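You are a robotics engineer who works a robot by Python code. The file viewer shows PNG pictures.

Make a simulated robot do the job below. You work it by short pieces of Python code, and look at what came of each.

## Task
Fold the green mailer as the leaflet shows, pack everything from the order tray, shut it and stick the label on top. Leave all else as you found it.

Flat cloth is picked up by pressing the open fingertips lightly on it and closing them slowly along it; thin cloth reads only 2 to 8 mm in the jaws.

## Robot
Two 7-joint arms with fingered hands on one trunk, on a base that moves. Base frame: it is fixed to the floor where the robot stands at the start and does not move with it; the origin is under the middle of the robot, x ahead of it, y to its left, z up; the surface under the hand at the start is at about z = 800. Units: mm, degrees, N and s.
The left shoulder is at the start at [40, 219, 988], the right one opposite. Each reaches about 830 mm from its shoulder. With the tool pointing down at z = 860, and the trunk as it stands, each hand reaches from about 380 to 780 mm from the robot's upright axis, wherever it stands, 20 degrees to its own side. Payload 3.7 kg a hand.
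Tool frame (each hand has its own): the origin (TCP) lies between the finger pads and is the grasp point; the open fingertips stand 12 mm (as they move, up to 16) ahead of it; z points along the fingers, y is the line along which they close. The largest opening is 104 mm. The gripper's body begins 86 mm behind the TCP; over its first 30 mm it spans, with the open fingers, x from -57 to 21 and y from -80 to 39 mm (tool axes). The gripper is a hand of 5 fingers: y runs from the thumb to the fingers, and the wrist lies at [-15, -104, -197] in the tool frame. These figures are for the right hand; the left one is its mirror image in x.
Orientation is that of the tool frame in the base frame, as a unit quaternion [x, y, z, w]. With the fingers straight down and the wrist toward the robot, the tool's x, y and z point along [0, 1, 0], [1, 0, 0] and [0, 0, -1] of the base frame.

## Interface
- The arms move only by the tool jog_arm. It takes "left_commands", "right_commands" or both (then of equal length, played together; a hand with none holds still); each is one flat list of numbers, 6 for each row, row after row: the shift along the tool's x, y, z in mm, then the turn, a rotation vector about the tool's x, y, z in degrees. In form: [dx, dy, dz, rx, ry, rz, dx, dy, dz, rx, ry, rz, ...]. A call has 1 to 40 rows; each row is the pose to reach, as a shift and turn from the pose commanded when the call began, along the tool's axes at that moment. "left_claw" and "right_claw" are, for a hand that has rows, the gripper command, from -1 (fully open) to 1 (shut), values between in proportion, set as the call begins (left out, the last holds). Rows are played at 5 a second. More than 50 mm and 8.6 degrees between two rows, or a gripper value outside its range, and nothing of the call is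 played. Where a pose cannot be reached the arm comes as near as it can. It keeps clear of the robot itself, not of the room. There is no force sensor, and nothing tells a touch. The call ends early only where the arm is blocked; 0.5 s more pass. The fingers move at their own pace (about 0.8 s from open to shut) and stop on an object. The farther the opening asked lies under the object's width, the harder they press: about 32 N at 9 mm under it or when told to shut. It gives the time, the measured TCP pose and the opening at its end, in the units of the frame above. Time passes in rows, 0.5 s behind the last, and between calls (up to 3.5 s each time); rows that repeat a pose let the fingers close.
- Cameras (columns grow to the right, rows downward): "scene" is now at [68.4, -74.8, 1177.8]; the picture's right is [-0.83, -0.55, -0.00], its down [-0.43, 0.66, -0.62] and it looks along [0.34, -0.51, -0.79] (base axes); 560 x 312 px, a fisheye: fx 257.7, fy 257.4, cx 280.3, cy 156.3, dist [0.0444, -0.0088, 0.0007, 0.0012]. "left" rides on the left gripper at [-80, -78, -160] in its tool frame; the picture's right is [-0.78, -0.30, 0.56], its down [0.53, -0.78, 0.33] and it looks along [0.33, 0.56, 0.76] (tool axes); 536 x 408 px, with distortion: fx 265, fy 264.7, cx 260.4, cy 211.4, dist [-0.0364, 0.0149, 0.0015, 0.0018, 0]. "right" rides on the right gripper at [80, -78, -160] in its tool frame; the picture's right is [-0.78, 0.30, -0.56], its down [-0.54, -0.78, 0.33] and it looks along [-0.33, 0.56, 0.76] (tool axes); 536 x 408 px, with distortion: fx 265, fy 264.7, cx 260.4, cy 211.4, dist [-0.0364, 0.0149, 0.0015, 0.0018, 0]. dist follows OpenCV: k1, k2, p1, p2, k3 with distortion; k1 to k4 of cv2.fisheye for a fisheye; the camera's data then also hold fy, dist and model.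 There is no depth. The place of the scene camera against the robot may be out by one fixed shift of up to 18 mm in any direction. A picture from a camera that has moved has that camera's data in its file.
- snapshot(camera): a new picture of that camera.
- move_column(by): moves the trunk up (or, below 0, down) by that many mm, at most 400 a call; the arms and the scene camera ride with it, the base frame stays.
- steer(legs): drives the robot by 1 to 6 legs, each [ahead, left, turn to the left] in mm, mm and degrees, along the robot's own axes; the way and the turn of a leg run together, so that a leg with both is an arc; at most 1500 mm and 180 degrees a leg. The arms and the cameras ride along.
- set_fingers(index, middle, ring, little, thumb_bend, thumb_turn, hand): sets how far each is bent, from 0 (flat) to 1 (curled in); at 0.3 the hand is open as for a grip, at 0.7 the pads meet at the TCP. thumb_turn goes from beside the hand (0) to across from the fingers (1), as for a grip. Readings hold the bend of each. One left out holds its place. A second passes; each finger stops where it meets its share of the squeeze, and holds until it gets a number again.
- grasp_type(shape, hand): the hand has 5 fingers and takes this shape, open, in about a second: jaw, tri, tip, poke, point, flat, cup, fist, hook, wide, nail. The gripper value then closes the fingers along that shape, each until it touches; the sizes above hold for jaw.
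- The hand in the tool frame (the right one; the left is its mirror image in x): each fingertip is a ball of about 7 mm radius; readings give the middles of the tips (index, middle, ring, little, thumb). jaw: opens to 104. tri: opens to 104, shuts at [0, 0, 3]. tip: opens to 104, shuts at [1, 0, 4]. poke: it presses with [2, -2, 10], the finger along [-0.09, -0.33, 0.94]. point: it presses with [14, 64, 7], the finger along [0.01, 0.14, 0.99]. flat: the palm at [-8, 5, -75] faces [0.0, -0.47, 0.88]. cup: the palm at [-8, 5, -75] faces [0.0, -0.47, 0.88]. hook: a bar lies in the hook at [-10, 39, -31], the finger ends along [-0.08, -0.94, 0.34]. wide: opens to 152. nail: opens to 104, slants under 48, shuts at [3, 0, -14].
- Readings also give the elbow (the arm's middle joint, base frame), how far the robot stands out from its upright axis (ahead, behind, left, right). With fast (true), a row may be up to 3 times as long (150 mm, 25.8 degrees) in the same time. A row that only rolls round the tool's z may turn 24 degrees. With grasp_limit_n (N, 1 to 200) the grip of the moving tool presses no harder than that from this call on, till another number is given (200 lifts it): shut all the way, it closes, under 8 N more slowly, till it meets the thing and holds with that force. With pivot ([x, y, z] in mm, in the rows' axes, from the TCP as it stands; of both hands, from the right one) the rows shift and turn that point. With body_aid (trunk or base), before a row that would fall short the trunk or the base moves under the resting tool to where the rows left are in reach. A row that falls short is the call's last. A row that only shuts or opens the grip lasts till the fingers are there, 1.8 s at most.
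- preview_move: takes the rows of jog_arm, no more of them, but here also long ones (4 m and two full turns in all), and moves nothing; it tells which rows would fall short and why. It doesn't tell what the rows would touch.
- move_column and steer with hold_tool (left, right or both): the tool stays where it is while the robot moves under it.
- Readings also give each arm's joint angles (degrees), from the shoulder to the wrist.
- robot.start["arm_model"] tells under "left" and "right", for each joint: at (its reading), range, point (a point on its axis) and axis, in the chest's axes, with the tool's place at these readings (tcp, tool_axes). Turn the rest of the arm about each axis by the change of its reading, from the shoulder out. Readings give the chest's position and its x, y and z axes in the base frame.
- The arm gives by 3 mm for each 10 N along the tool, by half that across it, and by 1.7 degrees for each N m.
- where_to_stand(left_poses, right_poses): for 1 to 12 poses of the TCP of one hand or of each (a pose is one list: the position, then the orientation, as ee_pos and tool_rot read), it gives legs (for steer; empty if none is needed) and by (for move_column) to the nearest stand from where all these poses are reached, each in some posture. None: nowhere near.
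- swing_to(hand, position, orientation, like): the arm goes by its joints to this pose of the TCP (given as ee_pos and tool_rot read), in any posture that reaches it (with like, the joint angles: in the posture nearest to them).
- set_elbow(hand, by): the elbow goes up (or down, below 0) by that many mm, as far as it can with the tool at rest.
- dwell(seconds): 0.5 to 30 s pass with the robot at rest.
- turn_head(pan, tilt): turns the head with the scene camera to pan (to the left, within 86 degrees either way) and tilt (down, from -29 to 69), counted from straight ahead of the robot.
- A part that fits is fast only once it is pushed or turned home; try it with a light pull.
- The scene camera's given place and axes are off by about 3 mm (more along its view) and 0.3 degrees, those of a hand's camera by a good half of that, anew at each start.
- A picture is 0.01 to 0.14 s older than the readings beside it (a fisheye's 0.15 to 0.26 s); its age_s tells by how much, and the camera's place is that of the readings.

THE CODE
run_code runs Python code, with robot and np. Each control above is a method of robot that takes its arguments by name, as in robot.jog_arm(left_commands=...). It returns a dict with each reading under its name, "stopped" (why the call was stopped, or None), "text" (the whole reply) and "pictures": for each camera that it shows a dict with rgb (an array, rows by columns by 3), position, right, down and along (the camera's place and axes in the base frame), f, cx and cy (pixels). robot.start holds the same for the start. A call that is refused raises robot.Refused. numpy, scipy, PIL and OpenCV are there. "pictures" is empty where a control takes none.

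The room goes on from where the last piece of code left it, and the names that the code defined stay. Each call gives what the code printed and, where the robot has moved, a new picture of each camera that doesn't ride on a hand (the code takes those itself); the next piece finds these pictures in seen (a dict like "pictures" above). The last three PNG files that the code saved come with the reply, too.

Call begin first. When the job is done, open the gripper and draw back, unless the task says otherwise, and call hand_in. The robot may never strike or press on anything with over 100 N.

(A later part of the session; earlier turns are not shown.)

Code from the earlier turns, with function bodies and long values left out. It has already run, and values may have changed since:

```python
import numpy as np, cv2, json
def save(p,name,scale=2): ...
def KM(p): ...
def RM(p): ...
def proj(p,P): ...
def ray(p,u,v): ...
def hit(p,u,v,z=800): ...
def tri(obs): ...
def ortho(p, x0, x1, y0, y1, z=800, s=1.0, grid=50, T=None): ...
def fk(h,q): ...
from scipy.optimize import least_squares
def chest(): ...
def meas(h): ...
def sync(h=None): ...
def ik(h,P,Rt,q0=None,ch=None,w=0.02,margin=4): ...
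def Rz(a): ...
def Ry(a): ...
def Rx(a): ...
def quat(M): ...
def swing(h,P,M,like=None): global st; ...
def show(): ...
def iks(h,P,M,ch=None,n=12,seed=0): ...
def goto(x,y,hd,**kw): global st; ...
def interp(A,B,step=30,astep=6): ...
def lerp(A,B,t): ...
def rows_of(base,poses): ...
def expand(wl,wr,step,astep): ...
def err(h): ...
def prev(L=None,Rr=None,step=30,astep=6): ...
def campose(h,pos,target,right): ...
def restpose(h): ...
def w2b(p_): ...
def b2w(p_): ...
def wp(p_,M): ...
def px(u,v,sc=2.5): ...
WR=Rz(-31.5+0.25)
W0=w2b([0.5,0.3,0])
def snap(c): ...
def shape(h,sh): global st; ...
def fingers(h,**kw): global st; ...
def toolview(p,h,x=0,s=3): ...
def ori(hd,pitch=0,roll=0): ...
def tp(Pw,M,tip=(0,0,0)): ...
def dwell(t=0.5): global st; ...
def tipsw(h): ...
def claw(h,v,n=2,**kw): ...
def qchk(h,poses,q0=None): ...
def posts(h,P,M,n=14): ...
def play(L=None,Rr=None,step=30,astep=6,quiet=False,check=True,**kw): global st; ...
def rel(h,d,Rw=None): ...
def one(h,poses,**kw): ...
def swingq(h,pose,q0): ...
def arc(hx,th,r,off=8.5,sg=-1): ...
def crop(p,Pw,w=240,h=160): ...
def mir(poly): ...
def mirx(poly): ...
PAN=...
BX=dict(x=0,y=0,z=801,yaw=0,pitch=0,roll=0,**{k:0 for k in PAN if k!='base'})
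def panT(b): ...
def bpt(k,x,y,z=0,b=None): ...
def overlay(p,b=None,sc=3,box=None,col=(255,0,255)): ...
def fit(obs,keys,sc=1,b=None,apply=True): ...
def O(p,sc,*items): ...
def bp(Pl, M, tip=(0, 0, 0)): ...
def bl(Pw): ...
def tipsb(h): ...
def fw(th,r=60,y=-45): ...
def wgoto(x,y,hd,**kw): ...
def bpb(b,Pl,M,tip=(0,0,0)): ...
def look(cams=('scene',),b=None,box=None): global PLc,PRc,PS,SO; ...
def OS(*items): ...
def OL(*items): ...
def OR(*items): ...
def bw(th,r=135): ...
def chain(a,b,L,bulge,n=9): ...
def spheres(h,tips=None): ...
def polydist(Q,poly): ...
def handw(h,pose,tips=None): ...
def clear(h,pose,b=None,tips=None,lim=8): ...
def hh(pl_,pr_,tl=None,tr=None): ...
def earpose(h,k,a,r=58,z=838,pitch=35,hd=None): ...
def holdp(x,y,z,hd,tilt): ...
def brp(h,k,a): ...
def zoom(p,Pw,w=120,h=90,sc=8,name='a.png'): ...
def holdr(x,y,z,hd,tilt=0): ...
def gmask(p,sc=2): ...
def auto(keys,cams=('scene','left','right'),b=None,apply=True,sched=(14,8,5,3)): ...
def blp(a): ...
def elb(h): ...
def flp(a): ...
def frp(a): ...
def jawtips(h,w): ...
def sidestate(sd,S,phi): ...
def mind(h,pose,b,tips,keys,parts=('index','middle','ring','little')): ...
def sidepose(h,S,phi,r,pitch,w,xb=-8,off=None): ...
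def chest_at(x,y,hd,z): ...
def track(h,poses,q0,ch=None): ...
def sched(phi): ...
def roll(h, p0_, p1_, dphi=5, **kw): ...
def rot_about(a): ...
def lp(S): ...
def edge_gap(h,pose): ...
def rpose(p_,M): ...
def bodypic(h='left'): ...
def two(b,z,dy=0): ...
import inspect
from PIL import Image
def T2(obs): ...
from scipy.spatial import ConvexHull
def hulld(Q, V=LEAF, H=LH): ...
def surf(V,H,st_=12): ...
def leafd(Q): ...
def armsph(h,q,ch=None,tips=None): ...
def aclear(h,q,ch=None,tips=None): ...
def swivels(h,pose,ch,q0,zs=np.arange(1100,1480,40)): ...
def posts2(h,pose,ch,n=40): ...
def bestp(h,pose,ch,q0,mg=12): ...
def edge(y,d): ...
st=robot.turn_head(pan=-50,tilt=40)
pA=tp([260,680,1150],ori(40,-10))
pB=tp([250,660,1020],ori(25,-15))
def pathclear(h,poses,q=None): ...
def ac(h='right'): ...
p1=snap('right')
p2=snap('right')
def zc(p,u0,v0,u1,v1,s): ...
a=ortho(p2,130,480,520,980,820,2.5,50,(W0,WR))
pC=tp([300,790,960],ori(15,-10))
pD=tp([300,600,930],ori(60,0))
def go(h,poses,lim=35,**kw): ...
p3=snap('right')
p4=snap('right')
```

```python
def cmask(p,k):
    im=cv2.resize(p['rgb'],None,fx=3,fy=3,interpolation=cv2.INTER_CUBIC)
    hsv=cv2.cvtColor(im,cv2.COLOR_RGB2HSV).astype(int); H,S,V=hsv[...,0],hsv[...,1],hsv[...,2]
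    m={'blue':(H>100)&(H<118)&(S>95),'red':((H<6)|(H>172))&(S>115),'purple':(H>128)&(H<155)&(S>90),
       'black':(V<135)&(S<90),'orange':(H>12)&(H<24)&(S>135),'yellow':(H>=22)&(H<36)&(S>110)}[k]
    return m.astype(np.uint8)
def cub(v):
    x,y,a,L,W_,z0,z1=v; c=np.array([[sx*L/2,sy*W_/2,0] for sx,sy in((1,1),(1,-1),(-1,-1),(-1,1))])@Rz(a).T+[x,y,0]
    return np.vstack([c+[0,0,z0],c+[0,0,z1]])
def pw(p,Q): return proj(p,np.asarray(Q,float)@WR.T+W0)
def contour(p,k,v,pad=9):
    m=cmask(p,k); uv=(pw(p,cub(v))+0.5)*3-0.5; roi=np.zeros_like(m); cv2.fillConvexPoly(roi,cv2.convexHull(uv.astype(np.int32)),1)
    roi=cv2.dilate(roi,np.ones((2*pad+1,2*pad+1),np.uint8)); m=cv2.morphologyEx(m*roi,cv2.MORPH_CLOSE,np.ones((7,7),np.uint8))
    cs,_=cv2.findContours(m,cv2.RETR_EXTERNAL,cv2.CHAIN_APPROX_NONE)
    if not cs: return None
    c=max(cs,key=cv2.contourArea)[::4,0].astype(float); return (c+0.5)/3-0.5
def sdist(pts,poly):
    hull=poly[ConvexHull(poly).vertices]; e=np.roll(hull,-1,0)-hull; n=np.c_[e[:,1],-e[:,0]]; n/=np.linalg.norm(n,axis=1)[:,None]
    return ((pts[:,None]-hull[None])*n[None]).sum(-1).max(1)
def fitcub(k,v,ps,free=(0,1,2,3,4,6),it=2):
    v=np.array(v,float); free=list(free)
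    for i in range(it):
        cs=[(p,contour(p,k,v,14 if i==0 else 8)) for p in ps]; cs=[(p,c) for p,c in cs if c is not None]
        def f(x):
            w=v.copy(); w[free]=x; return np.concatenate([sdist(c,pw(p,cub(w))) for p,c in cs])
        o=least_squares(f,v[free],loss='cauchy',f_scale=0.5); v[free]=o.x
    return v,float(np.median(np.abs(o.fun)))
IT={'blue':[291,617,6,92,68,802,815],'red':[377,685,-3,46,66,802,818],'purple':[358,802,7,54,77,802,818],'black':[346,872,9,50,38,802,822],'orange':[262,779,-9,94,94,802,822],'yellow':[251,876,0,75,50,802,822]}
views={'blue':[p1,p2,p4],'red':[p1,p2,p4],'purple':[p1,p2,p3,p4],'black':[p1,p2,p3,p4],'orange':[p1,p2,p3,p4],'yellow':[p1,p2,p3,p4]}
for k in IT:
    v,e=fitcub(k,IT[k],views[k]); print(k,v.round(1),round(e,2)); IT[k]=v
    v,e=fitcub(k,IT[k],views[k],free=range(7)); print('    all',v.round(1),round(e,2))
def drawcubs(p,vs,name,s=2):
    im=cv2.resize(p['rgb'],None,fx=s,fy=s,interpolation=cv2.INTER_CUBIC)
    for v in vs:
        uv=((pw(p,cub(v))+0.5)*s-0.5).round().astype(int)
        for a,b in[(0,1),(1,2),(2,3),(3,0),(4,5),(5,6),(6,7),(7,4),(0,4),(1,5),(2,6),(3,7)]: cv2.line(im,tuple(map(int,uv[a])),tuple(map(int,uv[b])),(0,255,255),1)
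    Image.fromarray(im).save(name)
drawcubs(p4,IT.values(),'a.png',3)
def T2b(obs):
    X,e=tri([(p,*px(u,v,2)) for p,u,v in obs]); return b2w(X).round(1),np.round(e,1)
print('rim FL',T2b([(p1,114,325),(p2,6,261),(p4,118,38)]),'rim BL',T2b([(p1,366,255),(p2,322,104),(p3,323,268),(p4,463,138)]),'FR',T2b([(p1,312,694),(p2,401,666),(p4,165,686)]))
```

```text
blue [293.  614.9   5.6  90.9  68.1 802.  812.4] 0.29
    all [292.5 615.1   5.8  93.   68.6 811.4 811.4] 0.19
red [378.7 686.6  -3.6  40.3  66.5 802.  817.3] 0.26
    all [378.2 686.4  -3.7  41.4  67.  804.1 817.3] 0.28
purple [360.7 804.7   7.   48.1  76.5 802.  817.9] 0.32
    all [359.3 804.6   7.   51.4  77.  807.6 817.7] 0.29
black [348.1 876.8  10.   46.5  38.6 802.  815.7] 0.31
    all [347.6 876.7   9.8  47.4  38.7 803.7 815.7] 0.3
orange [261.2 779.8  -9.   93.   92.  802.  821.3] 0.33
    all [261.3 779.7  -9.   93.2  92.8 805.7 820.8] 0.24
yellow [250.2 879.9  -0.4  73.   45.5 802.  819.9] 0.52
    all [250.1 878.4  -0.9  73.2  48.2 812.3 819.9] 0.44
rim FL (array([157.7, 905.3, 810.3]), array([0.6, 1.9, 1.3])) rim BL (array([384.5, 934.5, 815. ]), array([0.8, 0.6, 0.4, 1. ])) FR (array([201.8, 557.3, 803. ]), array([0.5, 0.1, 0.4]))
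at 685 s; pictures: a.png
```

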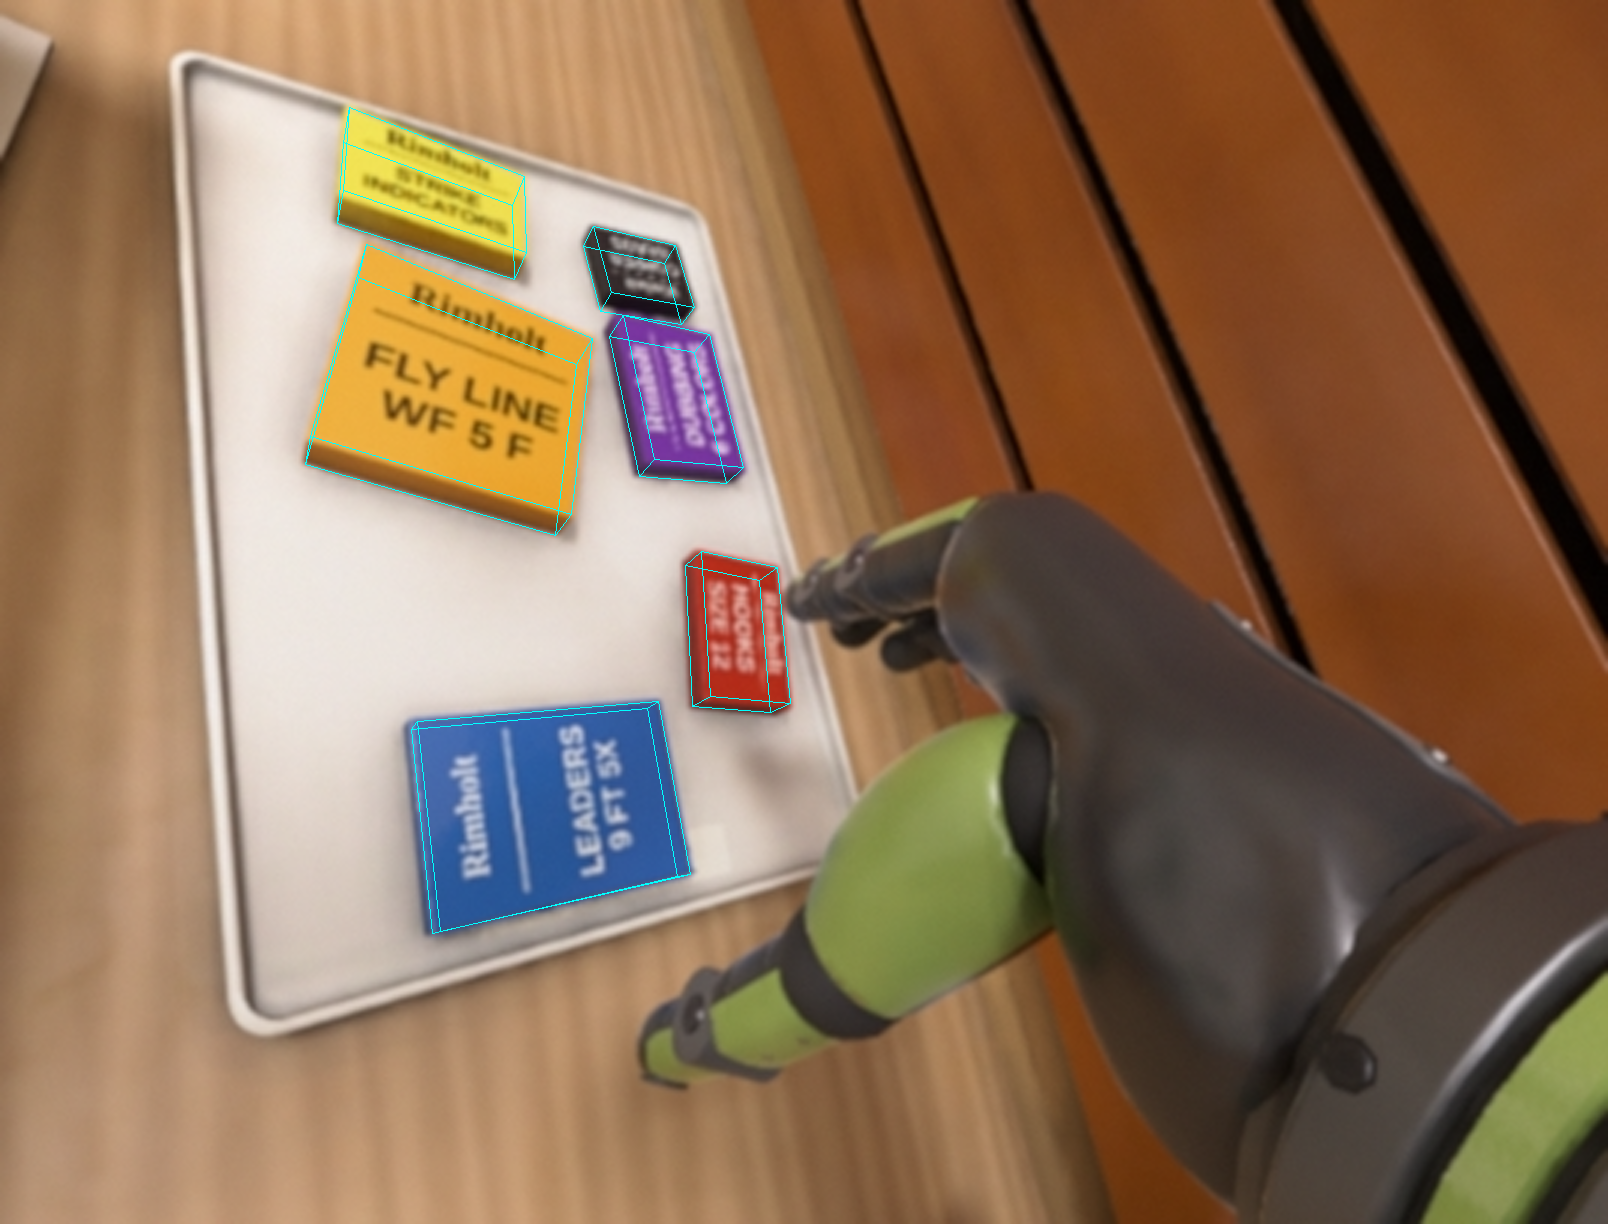

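```python
go('right',[tp([300,640,960],ori(60,0))])
CAL={}
for sh,vals in (('wide',(-1,-0.6,-0.4,-0.2,0.1)),('jaw',(-1,-0.75,-0.5,-0.2,0.1,0.3)),('tri',(-1,-0.5,-0.2,0.1,0.3))):
    shape('right',sh); CAL[sh]=[]
    for v in vals:
        claw('right',v,4); T_=np.array(st['right_fingertips']); CAL[sh].append((v,st['right_width'],T_)); print(sh,v,st['right_width'],T_.round(0).astype(int).tolist(),st['right_bend'])
```

```text
right err ([-0.4, -0.1, -0.0], [-0.3, -0.1, -0.3]) q [54, 110, -81, 92, 119, -30, -27]
right (('leaf', 'cam', 124), ('wall', 'littleT', 129)) elbow [  52.  369. 1276.]
wide -1 151.7 [[5, 83, -14], [-11, 82, -14], [-28, 84, -17], [-46, 77, -38], [0, -84, -15]] [0.14, 0.16, 0.13, 0.0, 0.0, 1.0]
wide -0.6 123.1 [[6, 67, -3], [-11, 68, -2], [-27, 68, -5], [-43, 65, -26], [0, -67, -4]] [0.26, 0.25, 0.24, 0.19, 0.0, 0.98]
wide -0.4 99.4 [[6, 59, 2], [-12, 61, 4], [-28, 61, 0], [-43, 59, -20], [0, -61, 0]] [0.31, 0.29, 0.29, 0.28, 0.35, 0.97]
wide -0.2 91.0 [[6, 52, 4], [-12, 53, 4], [-27, 53, -1], [-43, 53, -17], [0, -51, 4]] [0.35, 0.35, 0.35, 0.35, 0.35, 0.98]
wide 0.1 69.7 [[6, 40, 4], [-11, 42, 4], [-28, 42, 0], [-42, 44, -13], [0, -42, 2]] [0.44, 0.44, 0.43, 0.44, 0.43, 0.99]
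jaw -1 100.6 [[5, 58, 2], [-11, 59, 4], [-27, 59, 0], [-43, 57, -19], [0, -60, 1]] [0.32, 0.3, 0.3, 0.3, 0.3, 0.97]
jaw -0.75 90.1 [[6, 53, 4], [-11, 53, 5], [-28, 53, 0], [-44, 53, -17], [0, -54, 3]] [0.35, 0.35, 0.35, 0.36, 0.36, 0.98]
jaw -0.5 76.8 [[6, 46, 4], [-11, 46, 4], [-27, 47, 0], [-44, 46, -14], [0, -47, 3]] [0.4, 0.4, 0.4, 0.41, 0.41, 0.99]
jaw -0.2 61.8 [[6, 38, 4], [-11, 38, 4], [-27, 39, 0], [-42, 40, -12], [0, -39, 3]] [0.46, 0.46, 0.46, 0.46, 0.46, 1.0]
jaw 0.1 46.9 [[6, 30, 4], [-11, 29, 3], [-28, 31, 0], [-42, 33, -12], [-1, -30, 3]] [0.52, 0.52, 0.52, 0.52, 0.52, 1.0]
jaw 0.3 34.9 [[5, 25, 4], [-11, 25, 4], [-28, 26, 0], [-42, 28, -12], [0, -26, 3]] [0.56, 0.56, 0.56, 0.56, 0.57, 1.0]
tri -1 97.7 [[9, 57, 3], [-8, 59, 4], [-25, -7, -54], [-36, -8, -62], [0, -59, 2]] [0.31, 0.3, 0.95, 0.96, 0.34, 0.97]
tri -0.5 78.3 [[8, 46, 5], [-9, 46, 4], [-25, -7, -54], [-36, -8, -62], [0, -47, 3]] [0.4, 0.4, 0.95, 0.96, 0.41, 0.99]
tri -0.2 63.0 [[8, 40, 4], [-9, 38, 4], [-25, -7, -54], [-37, -8, -63], [0, -39, 3]] [0.45, 0.46, 0.95, 0.96, 0.46, 1.0]
tri 0.1 45.5 [[8, 30, 4], [-9, 30, 4], [-25, -7, -54], [-37, -8, -62], [-1, -32, 3]] [0.52, 0.52, 0.95, 0.96, 0.53, 1.0]
tri 0.3 36.7 [[8, 25, 4], [-10, 24, 4], [-25, -7, -54], [-37, -8, -61], [0, -26, 2]] [0.56, 0.56, 0.95, 0.96, 0.55, 1.0]
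at 712 s; pictures: scene
```

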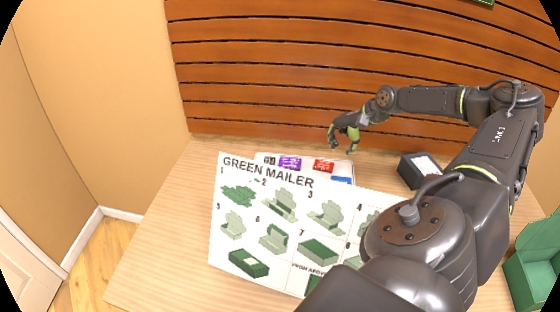

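```python
shape('right','wide'); claw('right',-0.5,4); print(st['right_width'],st['right_fingertips'])
def ipose(k,dh,z,ox=0,oy=0,pitch=0):
    v=IT[k]; return tp([v[0],v[1],z],ori(v[2]+dh,pitch),(ox,oy,0))
G=lambda z: ipose('orange',90,z,ox=-3)
r_=pathclear('right',expand(None,[G(900),G(814)],30,6)['right'])
for x in r_[::2]+r_[-1:]: print(x)
prev(None,[G(900),G(814)])
```

```text
114.8 [[5.9, 62.7, -0.5], [-11.3, 64.1, 1.1], [-27.3, 65.1, -2.7], [-42.5, 59.9, -20.5], [0.2, -63.9, -1.8]]
(116, 'cam', 131, 0.0, [55, 107, -81, 91, 119, -31, -30])
(98, 'cam', 143, 0.0, [54, 100, -80, 90, 117, -31, -31])
(83, 'cam', 156, 0.0, [55, 93, -79, 87, 115, -33, -34])
(72, 'cam', 163, 0.0, [53, 86, -80, 82, 117, -30, -39])
(63, 'cam', 163, 0.0, [46, 81, -80, 75, 126, -25, -50])
(63, 'cam', 163, 0.0, [46, 81, -80, 75, 126, -25, -50])
every row is in reach
right fingertips at the last pose, as now bent (base frame): [[933.0, 250.0, 815.0], [947.0, 239.0, 814.0], [960.0, 229.0, 817.0], [971.0, 217.0, 838.0], [855.0, 149.0, 816.0]]
at 717 s; pictures: scene
```

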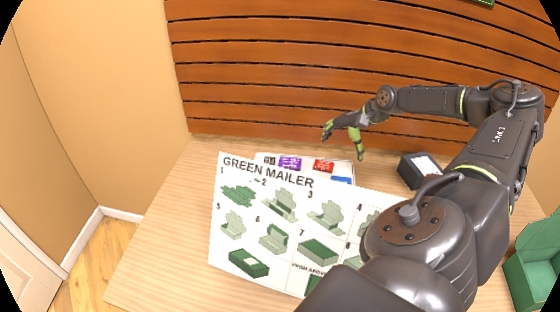

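```python
def tipsW(h):
    P,M=meas(h); return np.array([b2w(P+M@np.array(t)) for t in st[h+'_fingertips']])
def over(p,h,ks,name,s=2,zdrop=None):
    drawcubs(p,[IT[k] for k in ks],name,s); im=np.array(Image.open(name)); T_=tipsW(h)
    for t in T_:
        uv=((pw(p,[t])[0]+0.5)*s-0.5).round().astype(int); cv2.circle(im,tuple(map(int,uv)),2,(255,0,255),-1)
        if zdrop:
            c=np.array([[t[0]+7*np.cos(a),t[1]+7*np.sin(a),zdrop] for a in np.linspace(0,6.28,16)])
            cv2.polylines(im,[((pw(p,c)+0.5)*s-0.5).round().astype(np.int32)],True,(255,0,255),1)
    Image.fromarray(im).save(name)
go('right',[G(900)]); go('right',[G(845)]); dwell(0.5); p=snap('right'); over(p,'right',IT,'a.png',3,815)
print(fitcub('orange',IT['orange'],[p],free=(0,1,2))); print(tipsW('right').round(1))
```

```text
right err ([0.0, -0.8, 0.1], [0.1, -0.1, -0.5]) q [54, 90, -76, 86, 113, -33, -34]
right (('leaf', 'cam', 75), ('wall', 'littleT', 163)) elbow [ 104.  445. 1213.]
right err ([0.8, -0.7, -0.1], [0.1, -0.0, -0.6]) q [48, 85, -79, 81, 120, -27, -43]
right (('leaf', 'cam', 65), ('wall', 'littleT', 164)) elbow [ 112.  464. 1191.]
(array([262.26626489, 780.66891067,  -8.6701677 ,  93.03071132,
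        91.9594343 , 802.        , 821.27753281]), 0.35008230631606585)
[[263.9 843.4 846.1]
 [281.1 842.  844.5]
 [297.  840.3 848.3]
 [311.5 834.7 867.7]
 [248.6 717.6 847. ]]
at 723 s; pictures: scene, a.png
```

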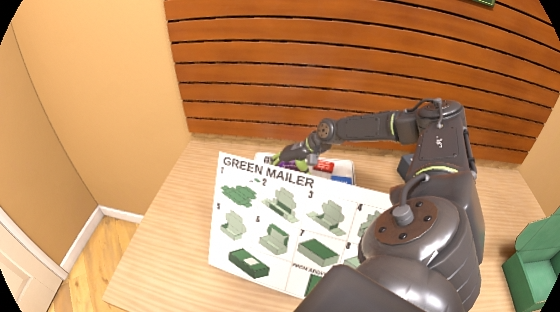

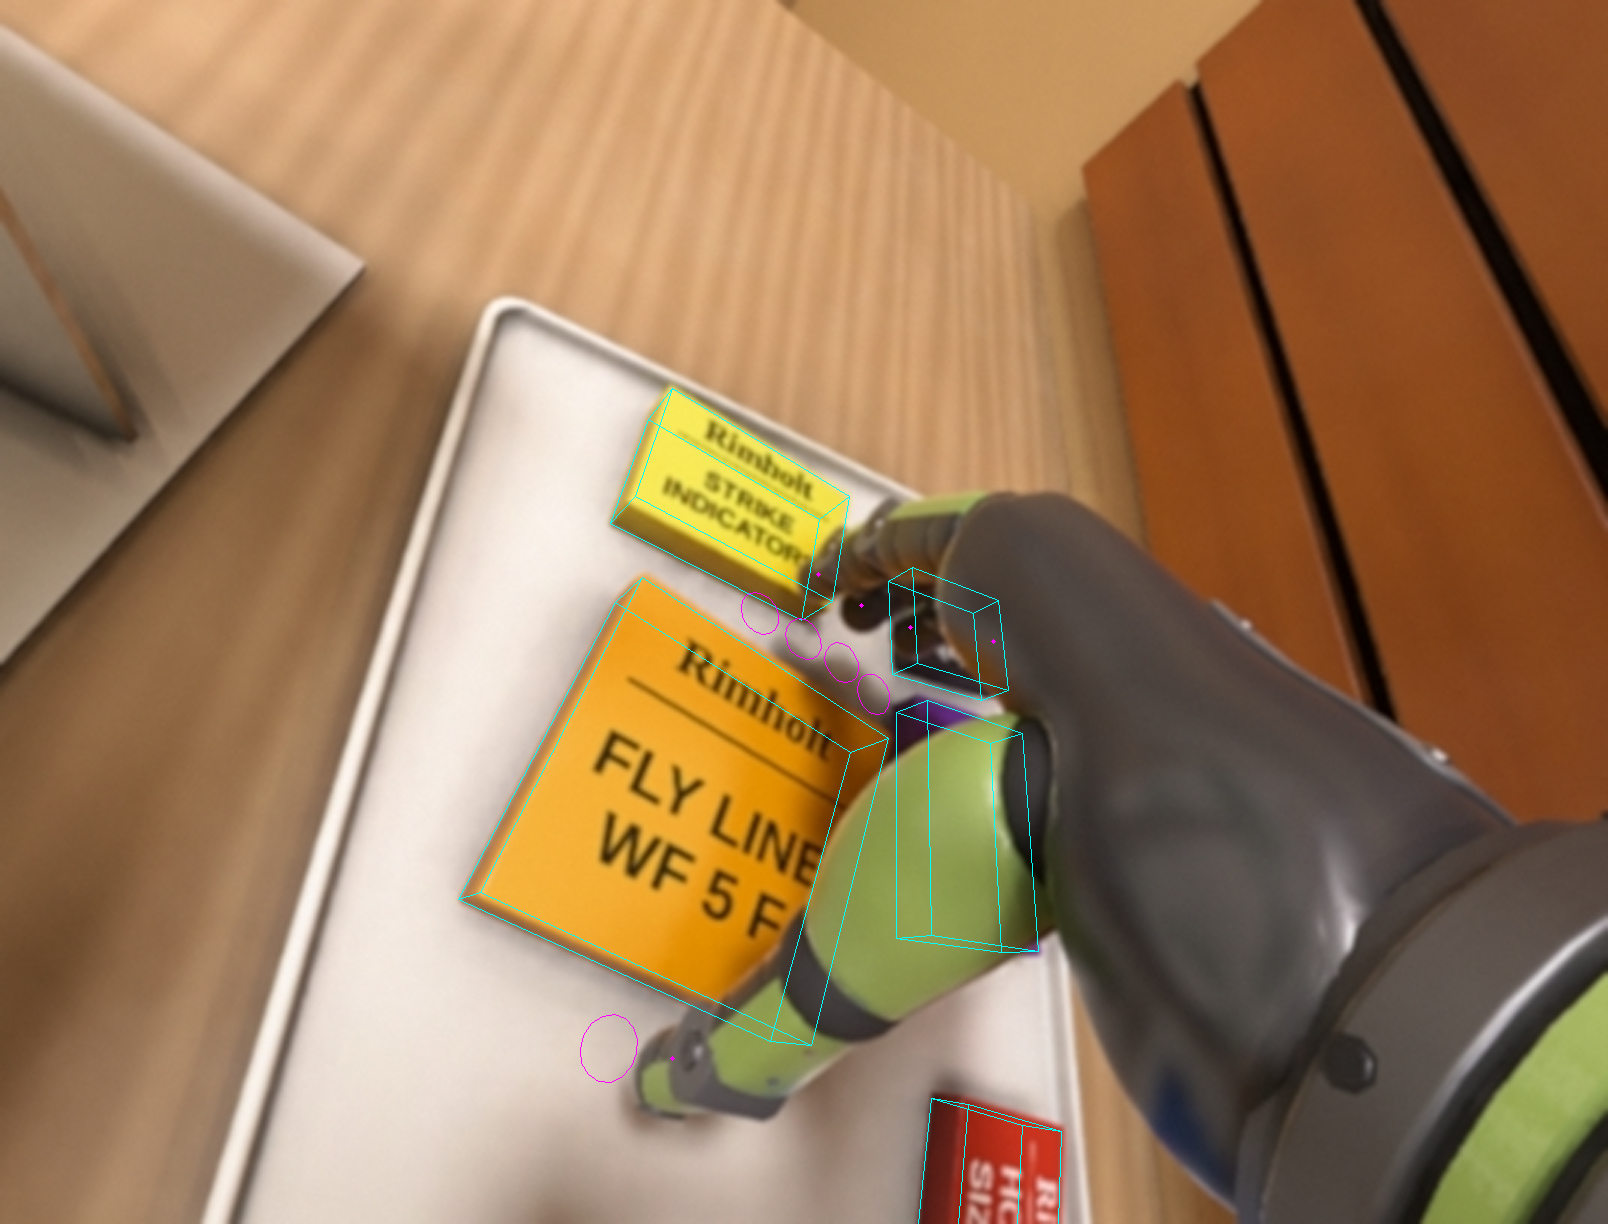

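```python
IT['orange'][:2]=[261.8,780.2]
go('right',[G(816)],step=10)
claw('right',0.1,5,grasp_limit_n=12); print(st['right_width'],st['right_fingertips'],err('right'))
go('right',[G(841)],step=8); print(st['right_width'],st['right_fingertips'])
p=snap('right'); over(p,'right',IT,'a.png',2)
```

```text
right err ([-0.0, -0.8, -0.3], [0.1, -0.0, -0.6]) q [45, 82, -79, 77, 125, -24, -48]
right (('leaf', 'cam', 62), ('wall', 'littleT', 162)) elbow [ 114.  478. 1177.]
91.1 [[5.7, 50.1, 3.8], [-11.0, 51.1, 3.5], [-28.0, 51.0, 0.1], [-42.7, 44.6, -12.7], [0.0, -55.9, 2.6]] ([-1.3, -1.1, 0.7], [-0.0, -0.1, -0.5])
right err ([-0.9, -1.7, 1.5], [0.2, -0.2, -0.6]) q [47, 84, -78, 80, 120, -27, -43]
right (('leaf', 'cam', 66), ('wall', 'little', 166)) elbow [ 109.  468. 1192.]
91.0 [[5.7, 50.1, 3.8], [-11.0, 51.1, 3.5], [-28.0, 51.0, 0.1], [-42.7, 44.6, -12.7], [0.0, -55.9, 2.6]]
at 729 s; pictures: scene, a.png
```

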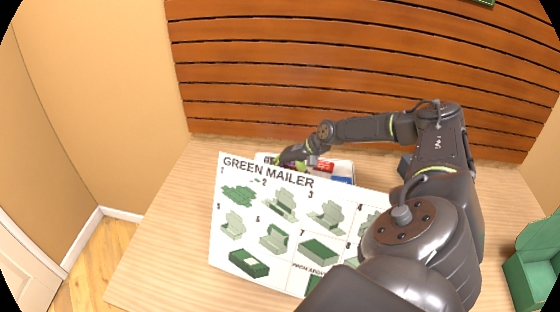

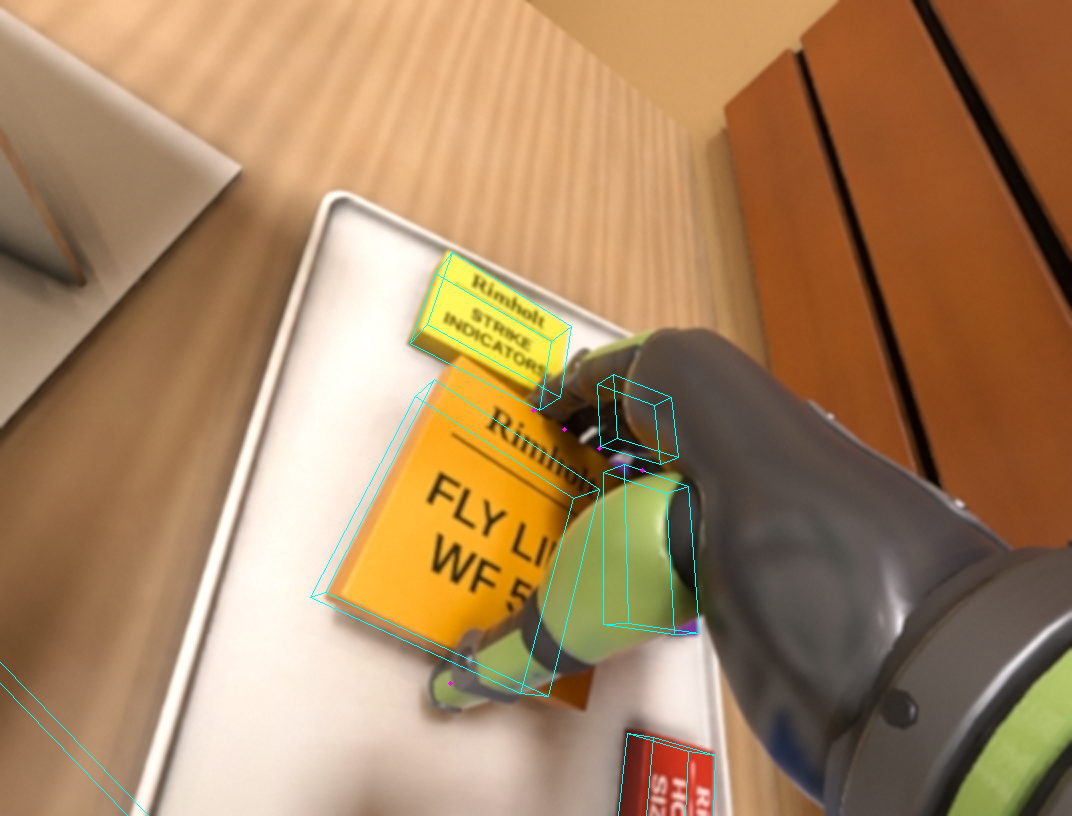

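```python
go('right',[G(950),tp([230,720,1120],ori(85,0)),tp([130,700,1200],ori(95,0))]); print(st['right_width'])
def boxclear(h,q,ch=None,tips=None,b=None):
    Q,r_,nm=armsph(h,q,ch,tips); best=(999,)
    for k,(M,t) in panT(b or BX).items():
        d=polydist((Q-t)@M,PAN[k][3])-r_-1.5; i=d.argmin()
        if d[i]<best[0]: best=(round(d[i]),k,nm[i])
    Qa=Q[:18]; ba=999
    for k,(M,t) in panT(b or BX).items(): ba=min(ba,(polydist((Qa-t)@M,PAN[k][3])-r_[:18]).min())
    return best,round(ba)
qn=st['right_joint angles']
for base in [(-420,100,20),(-420,0,35),(-470,0,35),(-420,-80,50),(-470,100,10)]:
    ch=chest_at(*base,1220); print(base)
    for hd in (90,0):
        q=qn
        for z in (1150,1000,817):
            q,e=ik('right',*bp([0,0,z],ori(hd,0)),q0=q,ch=ch,margin=8,w=0.05); print('  ',hd,z,q.round(),round(e,1),boxclear('right',q,ch))
```

```text
right err ([-0.7, 1.1, 0.9], [0.0, 0.1, -0.3]) q [73, 109, -42, 109, 121, -83, -21]
right (('leaf', 'indexT', 137), ('wall', 'fore', 301)) elbow [  53.  362. 1261.]
91.9
(-420, 100, 20)
   90 1150 [ 72.  81. -45. 109. 124. -90. -42.] 0.0 ((61, 'T', 'littleT'), 188)
   90 1000 [ 56.  87. -59. 114. 118. -65. -58.] 0.1 ((29, 'T', 'palm'), 59)
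   90 817 [ 38.  76. -69. 101. 112. -45. -75.] 0.0 ((2, 'base', 'indexT'), 16)
   0 1150 [ 13. 127.   2. 136.  95. -55.  64.] 5.6 ((42, 'T', 'middleT'), 249)
   0 1000 [-17. 114.   2. 136.  62. -51.  80.] 26.8 ((-3, 'lid', 'middle'), 125)
   0 817 [ -9.  65. -27. 128.  13. -64.  70.] 0.1 ((2, 'base', 'indexT'), 83)
(-420, 0, 35)
   90 1150 [ 70.  94. -45. 121. 124. -79. -30.] 0.0 ((61, 'T', 'littleT'), 189)
   90 1000 [ 57.  99. -65. 127. 114. -51. -44.] 0.1 ((29, 'T', 'palm'), 59)
   90 817 [ 40.  84. -80. 113. 105. -27. -57.] 0.0 ((2, 'base', 'indexT'), 16)
   0 1150 [ 12. 139.   2. 136. 106. -57.  74.] 25.5 ((37, 'T', 'indexT'), 245)
   0 1000 [-22. 129.   4. 136.  72. -51.  97.] 51.1 ((-9, 'lid', 'ring'), 100)
   0 817 [-58. 120.   0. 135.   7. -51. 139.] 42.4 ((5, 'B', 'middle'), 98)
(-470, 0, 35)
   90 1150 [ 70.  87. -45. 111. 120. -84. -34.] 0.0 ((61, 'T', 'littleT'), 188)
   90 1000 [ 56.  93. -62. 115. 116. -57. -49.] 0.1 ((29, 'T', 'palm'), 59)
   90 817 [ 39.  80. -73. 102. 113. -35. -66.] 0.1 ((2, 'base', 'indexT'), 16)
   0 1150 [ 11. 127.   3. 136.  89. -63.  80.] 0.3 ((43, 'T', 'middleT'), 250)
   0 1000 [-20. 117.   4. 136.  59. -58.  97.] 20.4 ((1, 'lid', 'middle'), 132)
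   0 817 [-58. 128.   0. 127.  10. -45. 143.] 35.5 ((8, 'B', 'middle'), 114)
(-420, -80, 50)
   90 1150 [ 73. 107. -48. 128. 124. -72. -21.] 0.0 ((61, 'T', 'littleT'), 190)
   90 1000 [ 62. 110. -74. 134. 109. -43. -33.] 0.1 ((29, 'T', 'palm'), 59)
   90 817 [ 45.  92. -93. 119.  89. -14. -33.] 0.1 ((2, 'base', 'indexT'), 16)
   0 1150 [ 14. 139.   2. 136. 108. -68.  85.] 34.9 ((37, 'T', 'indexT'), 246)
   0 1000 [-22. 132.   3. 136.  79. -58. 108.] 62.1 ((-8, 'T', 'ring'), 94)
   0 817 [-58. 111.   0. 136.  12. -58. 140.] 41.3 ((-4, 'B', 'middle'), 68)
(-470, 100, 10)
   90 1150 [ 81.  56. -53.  90. 115. -96. -48.] 0.1 ((61, 'T', 'littleT'), 188)
   90 1000 [ 64.  61. -58.  94. 109. -79. -59.] 0.0 ((29, 'T', 'palm'), 59)
   90 817 [ 47.  53. -64.  81. 104. -63. -76.] 0.0 ((2, 'base', 'indexT'), 16)
   0 1150 [ 83.  61. -54. 122.  70. -97.  55.] 0.1 ((43, 'T', 'middleT'), 248)
   0 1000 [ 63.  66. -65. 127.  50. -78.  62.] 0.1 ((17, 'lid', 'middle'), 157)
   0 817 [ 43.  60. -74. 113.  23. -58.  71.] 0.1 ((2, 'base', 'indexT'), 83)
at 735 s; pictures: scene
```

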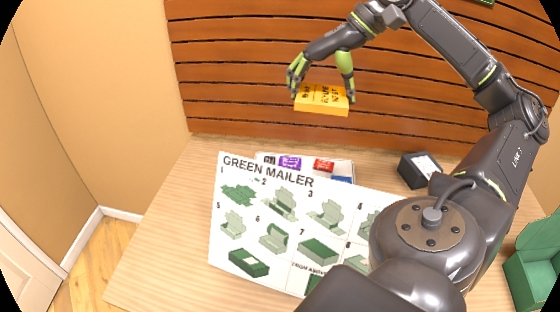

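```python
HB=(-470,100,10); HT=(-404,620,65)
wgoto(*HB); st=robot.turn_head(pan=-25,tilt=50); show()
pS=snap('scene'); pR=snap('right'); pL=snap('left')
print(BX)
look(['scene','right'],BX)
```

```text
base [-78.6, -9.2, -21.3] None
W [-468.   97.    0.] 9.9
left [433.1, 146.7, 1221.5] [0.935, 0.329, 0.046, 0.127] w 94.8 q [63.6, 84.7, -27.6, 114.1, 102.2, -71.2, 2.0] elb [190.7, 456.8, 1222.4]
right [36.5, -539.0, 1201.1] [0.652, 0.758, 0.001, -0.001] w 91.2 q [72.6, 109.0, -42.4, 108.9, 121.0, -82.7, -21.0] elb [-310.7, -483.7, 1262.0]
t 743.9 base [-78.6, -9.2, -21.3] chest [-80.1, -10.5, 1219.0] stopped None
{'x': 16.9, 'y': -73.4, 'z': 800.9, 'yaw': 7.5, 'pitch': 0, 'roll': 0, 'F': 89, 'B': 89.5, 'FL': 90, 'FR': 90, 'BL': 90, 'BR': 90, 'lid': -1, 'DL': 0, 'DR': 0, 'T': 0, 'SL': 90, 'SR': 90, 'PL': 90.0, 'PR': 90.0, 'IL': 90.0, 'IR': 90.0}
at 745 s; pictures: scene, a.png, b.png
```

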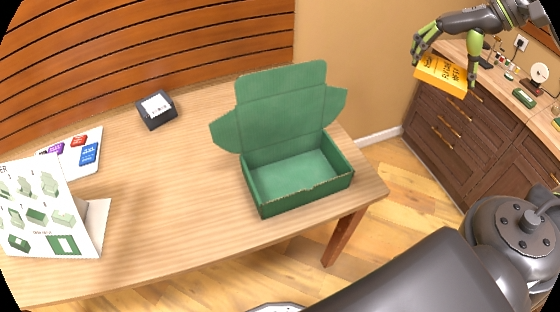

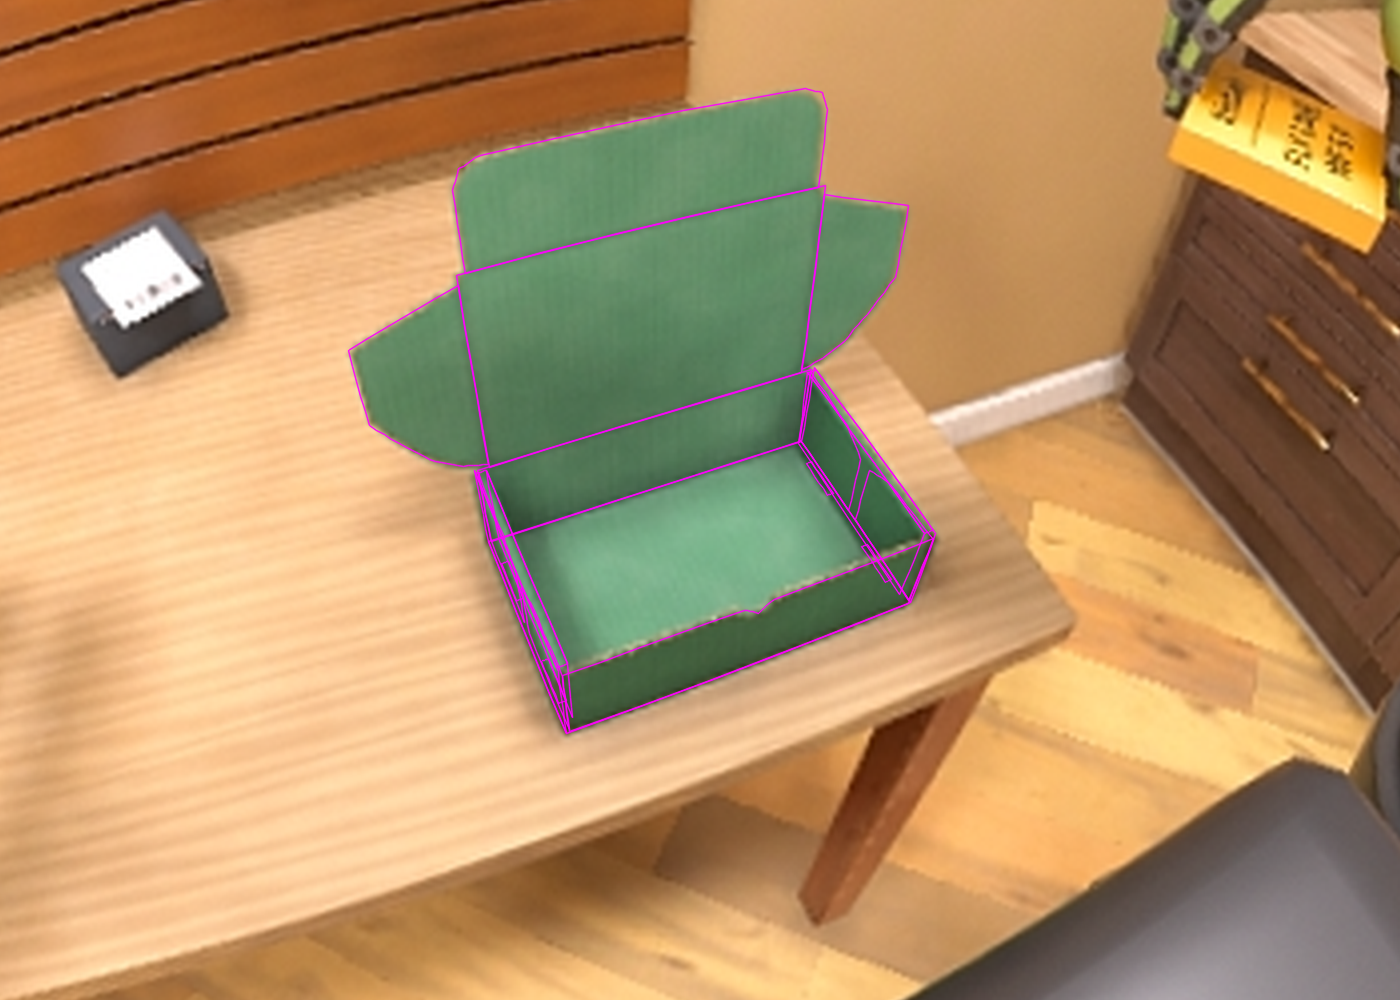

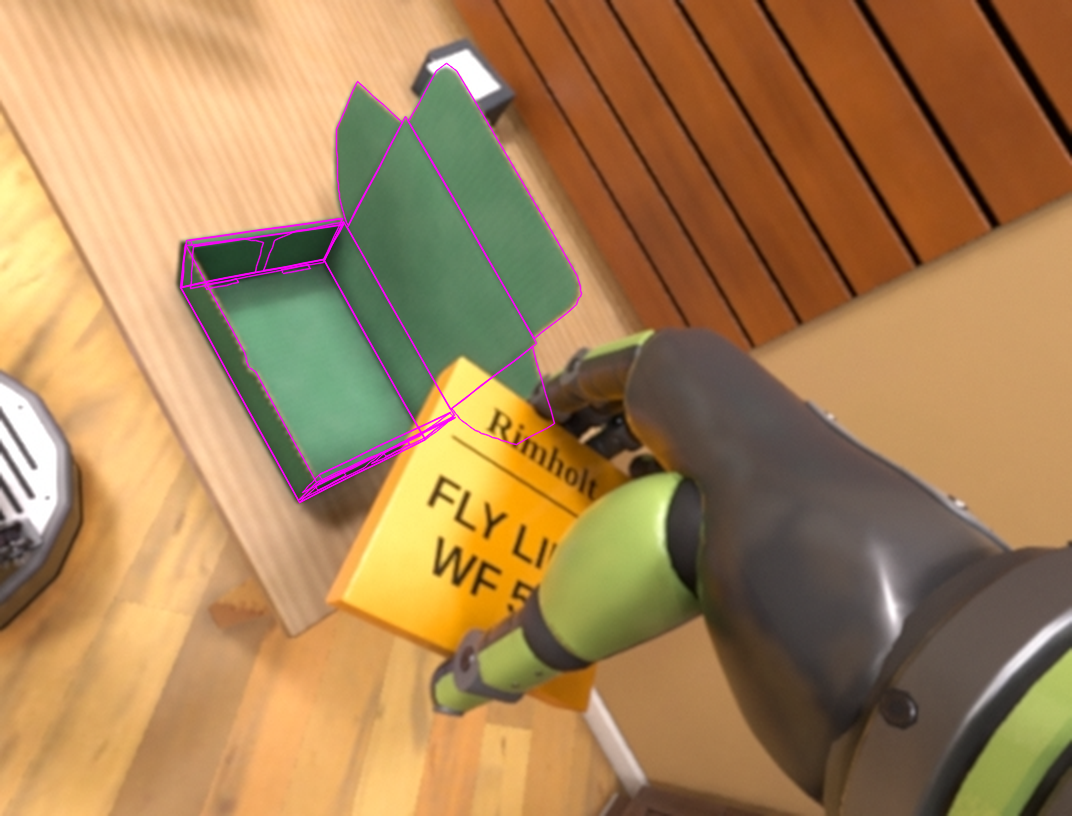

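```python
def pathbox(h,poses,tips=None):
    q=np.array(st[h+'_joint angles']); res=[]
    for P,M in expand(*((poses,None) if h=='left' else (None,poses)),30,6)[h]:
        q,e=ik(h,P,M,q0=q,margin=6,w=0.05); res.append((boxclear(h,q,tips=tips),round(e,1),q.round().astype(int).tolist()))
    return res
PLc_=lambda z: bp([3,38,z],ori(90,0),(-3,-2.5,0))
path=[bp([-20,20,1100],ori(90,0)),PLc_(950),PLc_(850)]
for r_ in pathbox('right',path+[PLc_(818)])[::2]: print(r_)
one('right',path); print(boxclear('right',st['right_joint angles']),st['right_width']); look(['scene','right'],BX)
```

```text
(((184, 'T', 'ringT'), 377), 0.0, [72, 106, -43, 110, 121, -82, -24])
(((144, 'T', 'ringT'), 326), 0.0, [71, 97, -44, 111, 120, -81, -27])
(((113, 'T', 'littleT'), 273), 0.0, [70, 87, -44, 110, 118, -83, -30])
(((88, 'T', 'littleT'), 221), 0.0, [71, 75, -46, 108, 115, -85, -35])
(((66, 'T', 'littleT'), 174), 0.0, [71, 64, -49, 103, 113, -88, -41])
(((52, 'T', 'little'), 130), 0.0, [69, 58, -52, 100, 110, -86, -46])
(((39, 'T', 'palm'), 84), 0.0, [64, 58, -54, 100, 107, -81, -50])
(((31, 'T', 'palm'), 44), 0.0, [59, 56, -56, 98, 104, -76, -53])
(((18, 'T', 'fore'), 20), 0.0, [55, 54, -58, 95, 101, -71, -57])
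(((16, 'IL', 'middle'), 18), 0.0, [50, 52, -60, 91, 99, -67, -62])
(((12, 'IL', 'middle'), 17), 0.0, [47, 50, -61, 87, 98, -64, -66])
right err ([0.8, 1.8, 0.3], [0.0, 0.1, 0.2]) q [46, 50, -58, 89, 96, -67, -64]
((10, 'IL', 'middle'), 18) 90.2
at 752 s; pictures: scene, a.png, b.png
```

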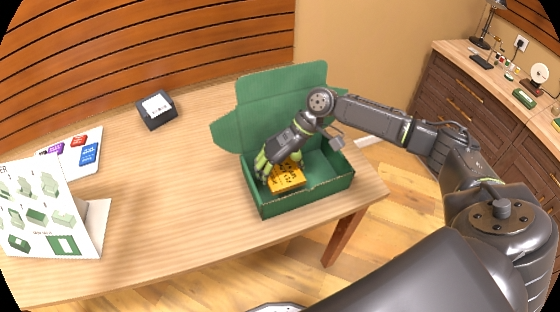

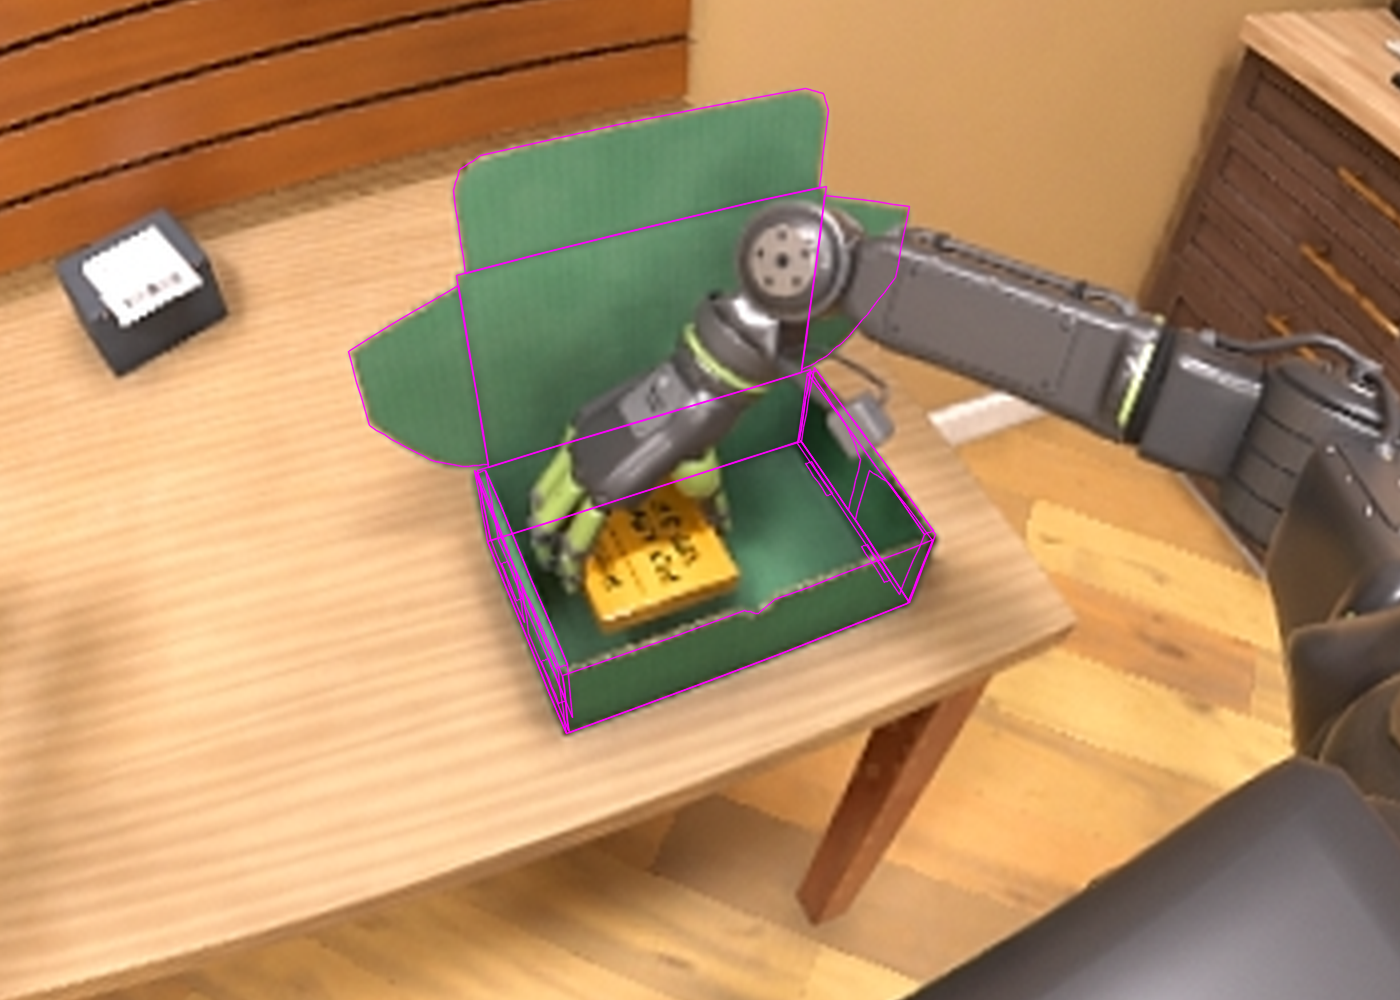

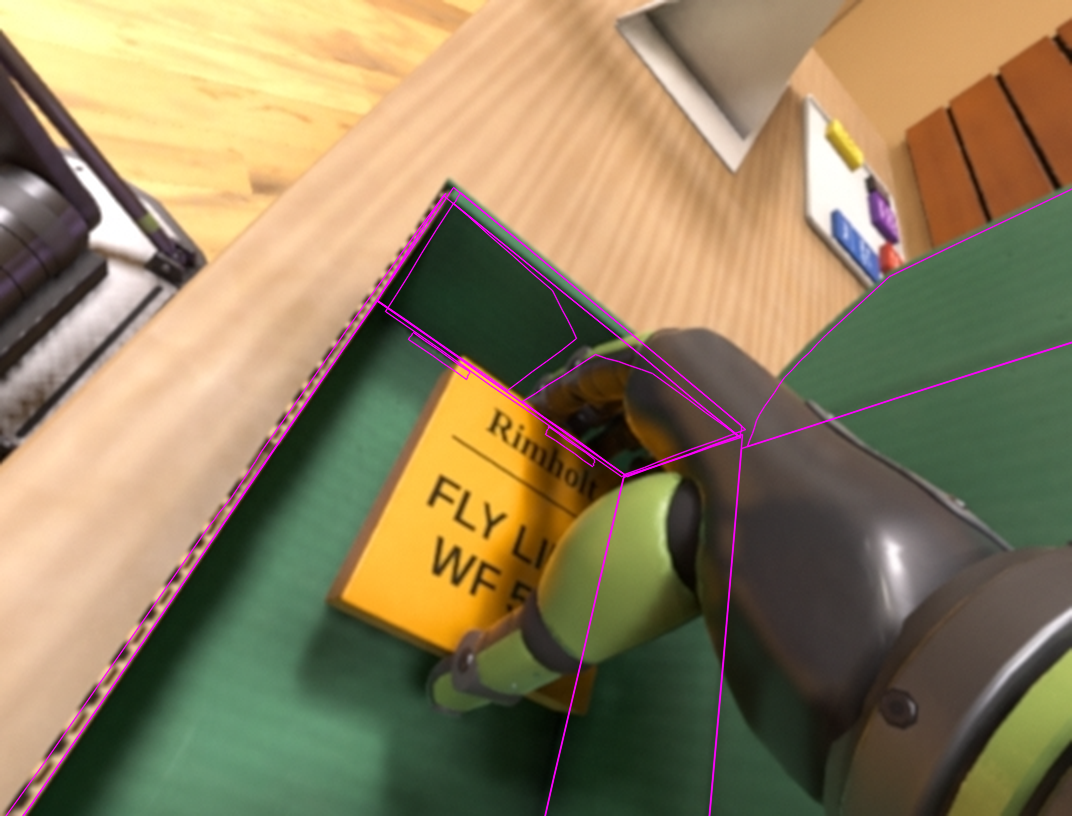

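```python
PLc_=lambda z,dy=0: bp([3,36+dy,z],ori(90,0),(-3,-2.5,0))
one('right',[PLc_(817.5)],step=8); print(st['right_width'])
claw('right',-0.38,4); print(st['right_width'],st['right_fingertips'],boxclear('right',st['right_joint angles']))
one('right',[PLc_(819,-2.5),PLc_(850,-2.5)],step=8)
one('right',[PLc_(950,-5),bp([-30,-20,1050],ori(80,0))]); look(['scene','right'],BX)
```

```text
right err ([-0.6, 2.4, 1.3], [0.0, 0.1, 0.2]) q [45, 49, -60, 86, 97, -64, -67]
90.1
103.5 [[5.9, 57.8, 3.0], [-10.9, 59.7, 4.5], [-26.9, 60.2, -0.4], [-43.4, 56.9, -20.1], [-0.2, -60.7, 1.0]] ((5, 'base', 'middleT'), 17)
right err ([-0.2, 2.1, 0.4], [0.0, 0.1, 0.2]) q [47, 51, -59, 89, 98, -66, -64]
right err ([-2.5, 3.1, 0.5], [0.0, 0.0, 0.3]) q [61, 68, -48, 106, 109, -80, -43]
at 762 s; pictures: scene, a.png, b.png
```

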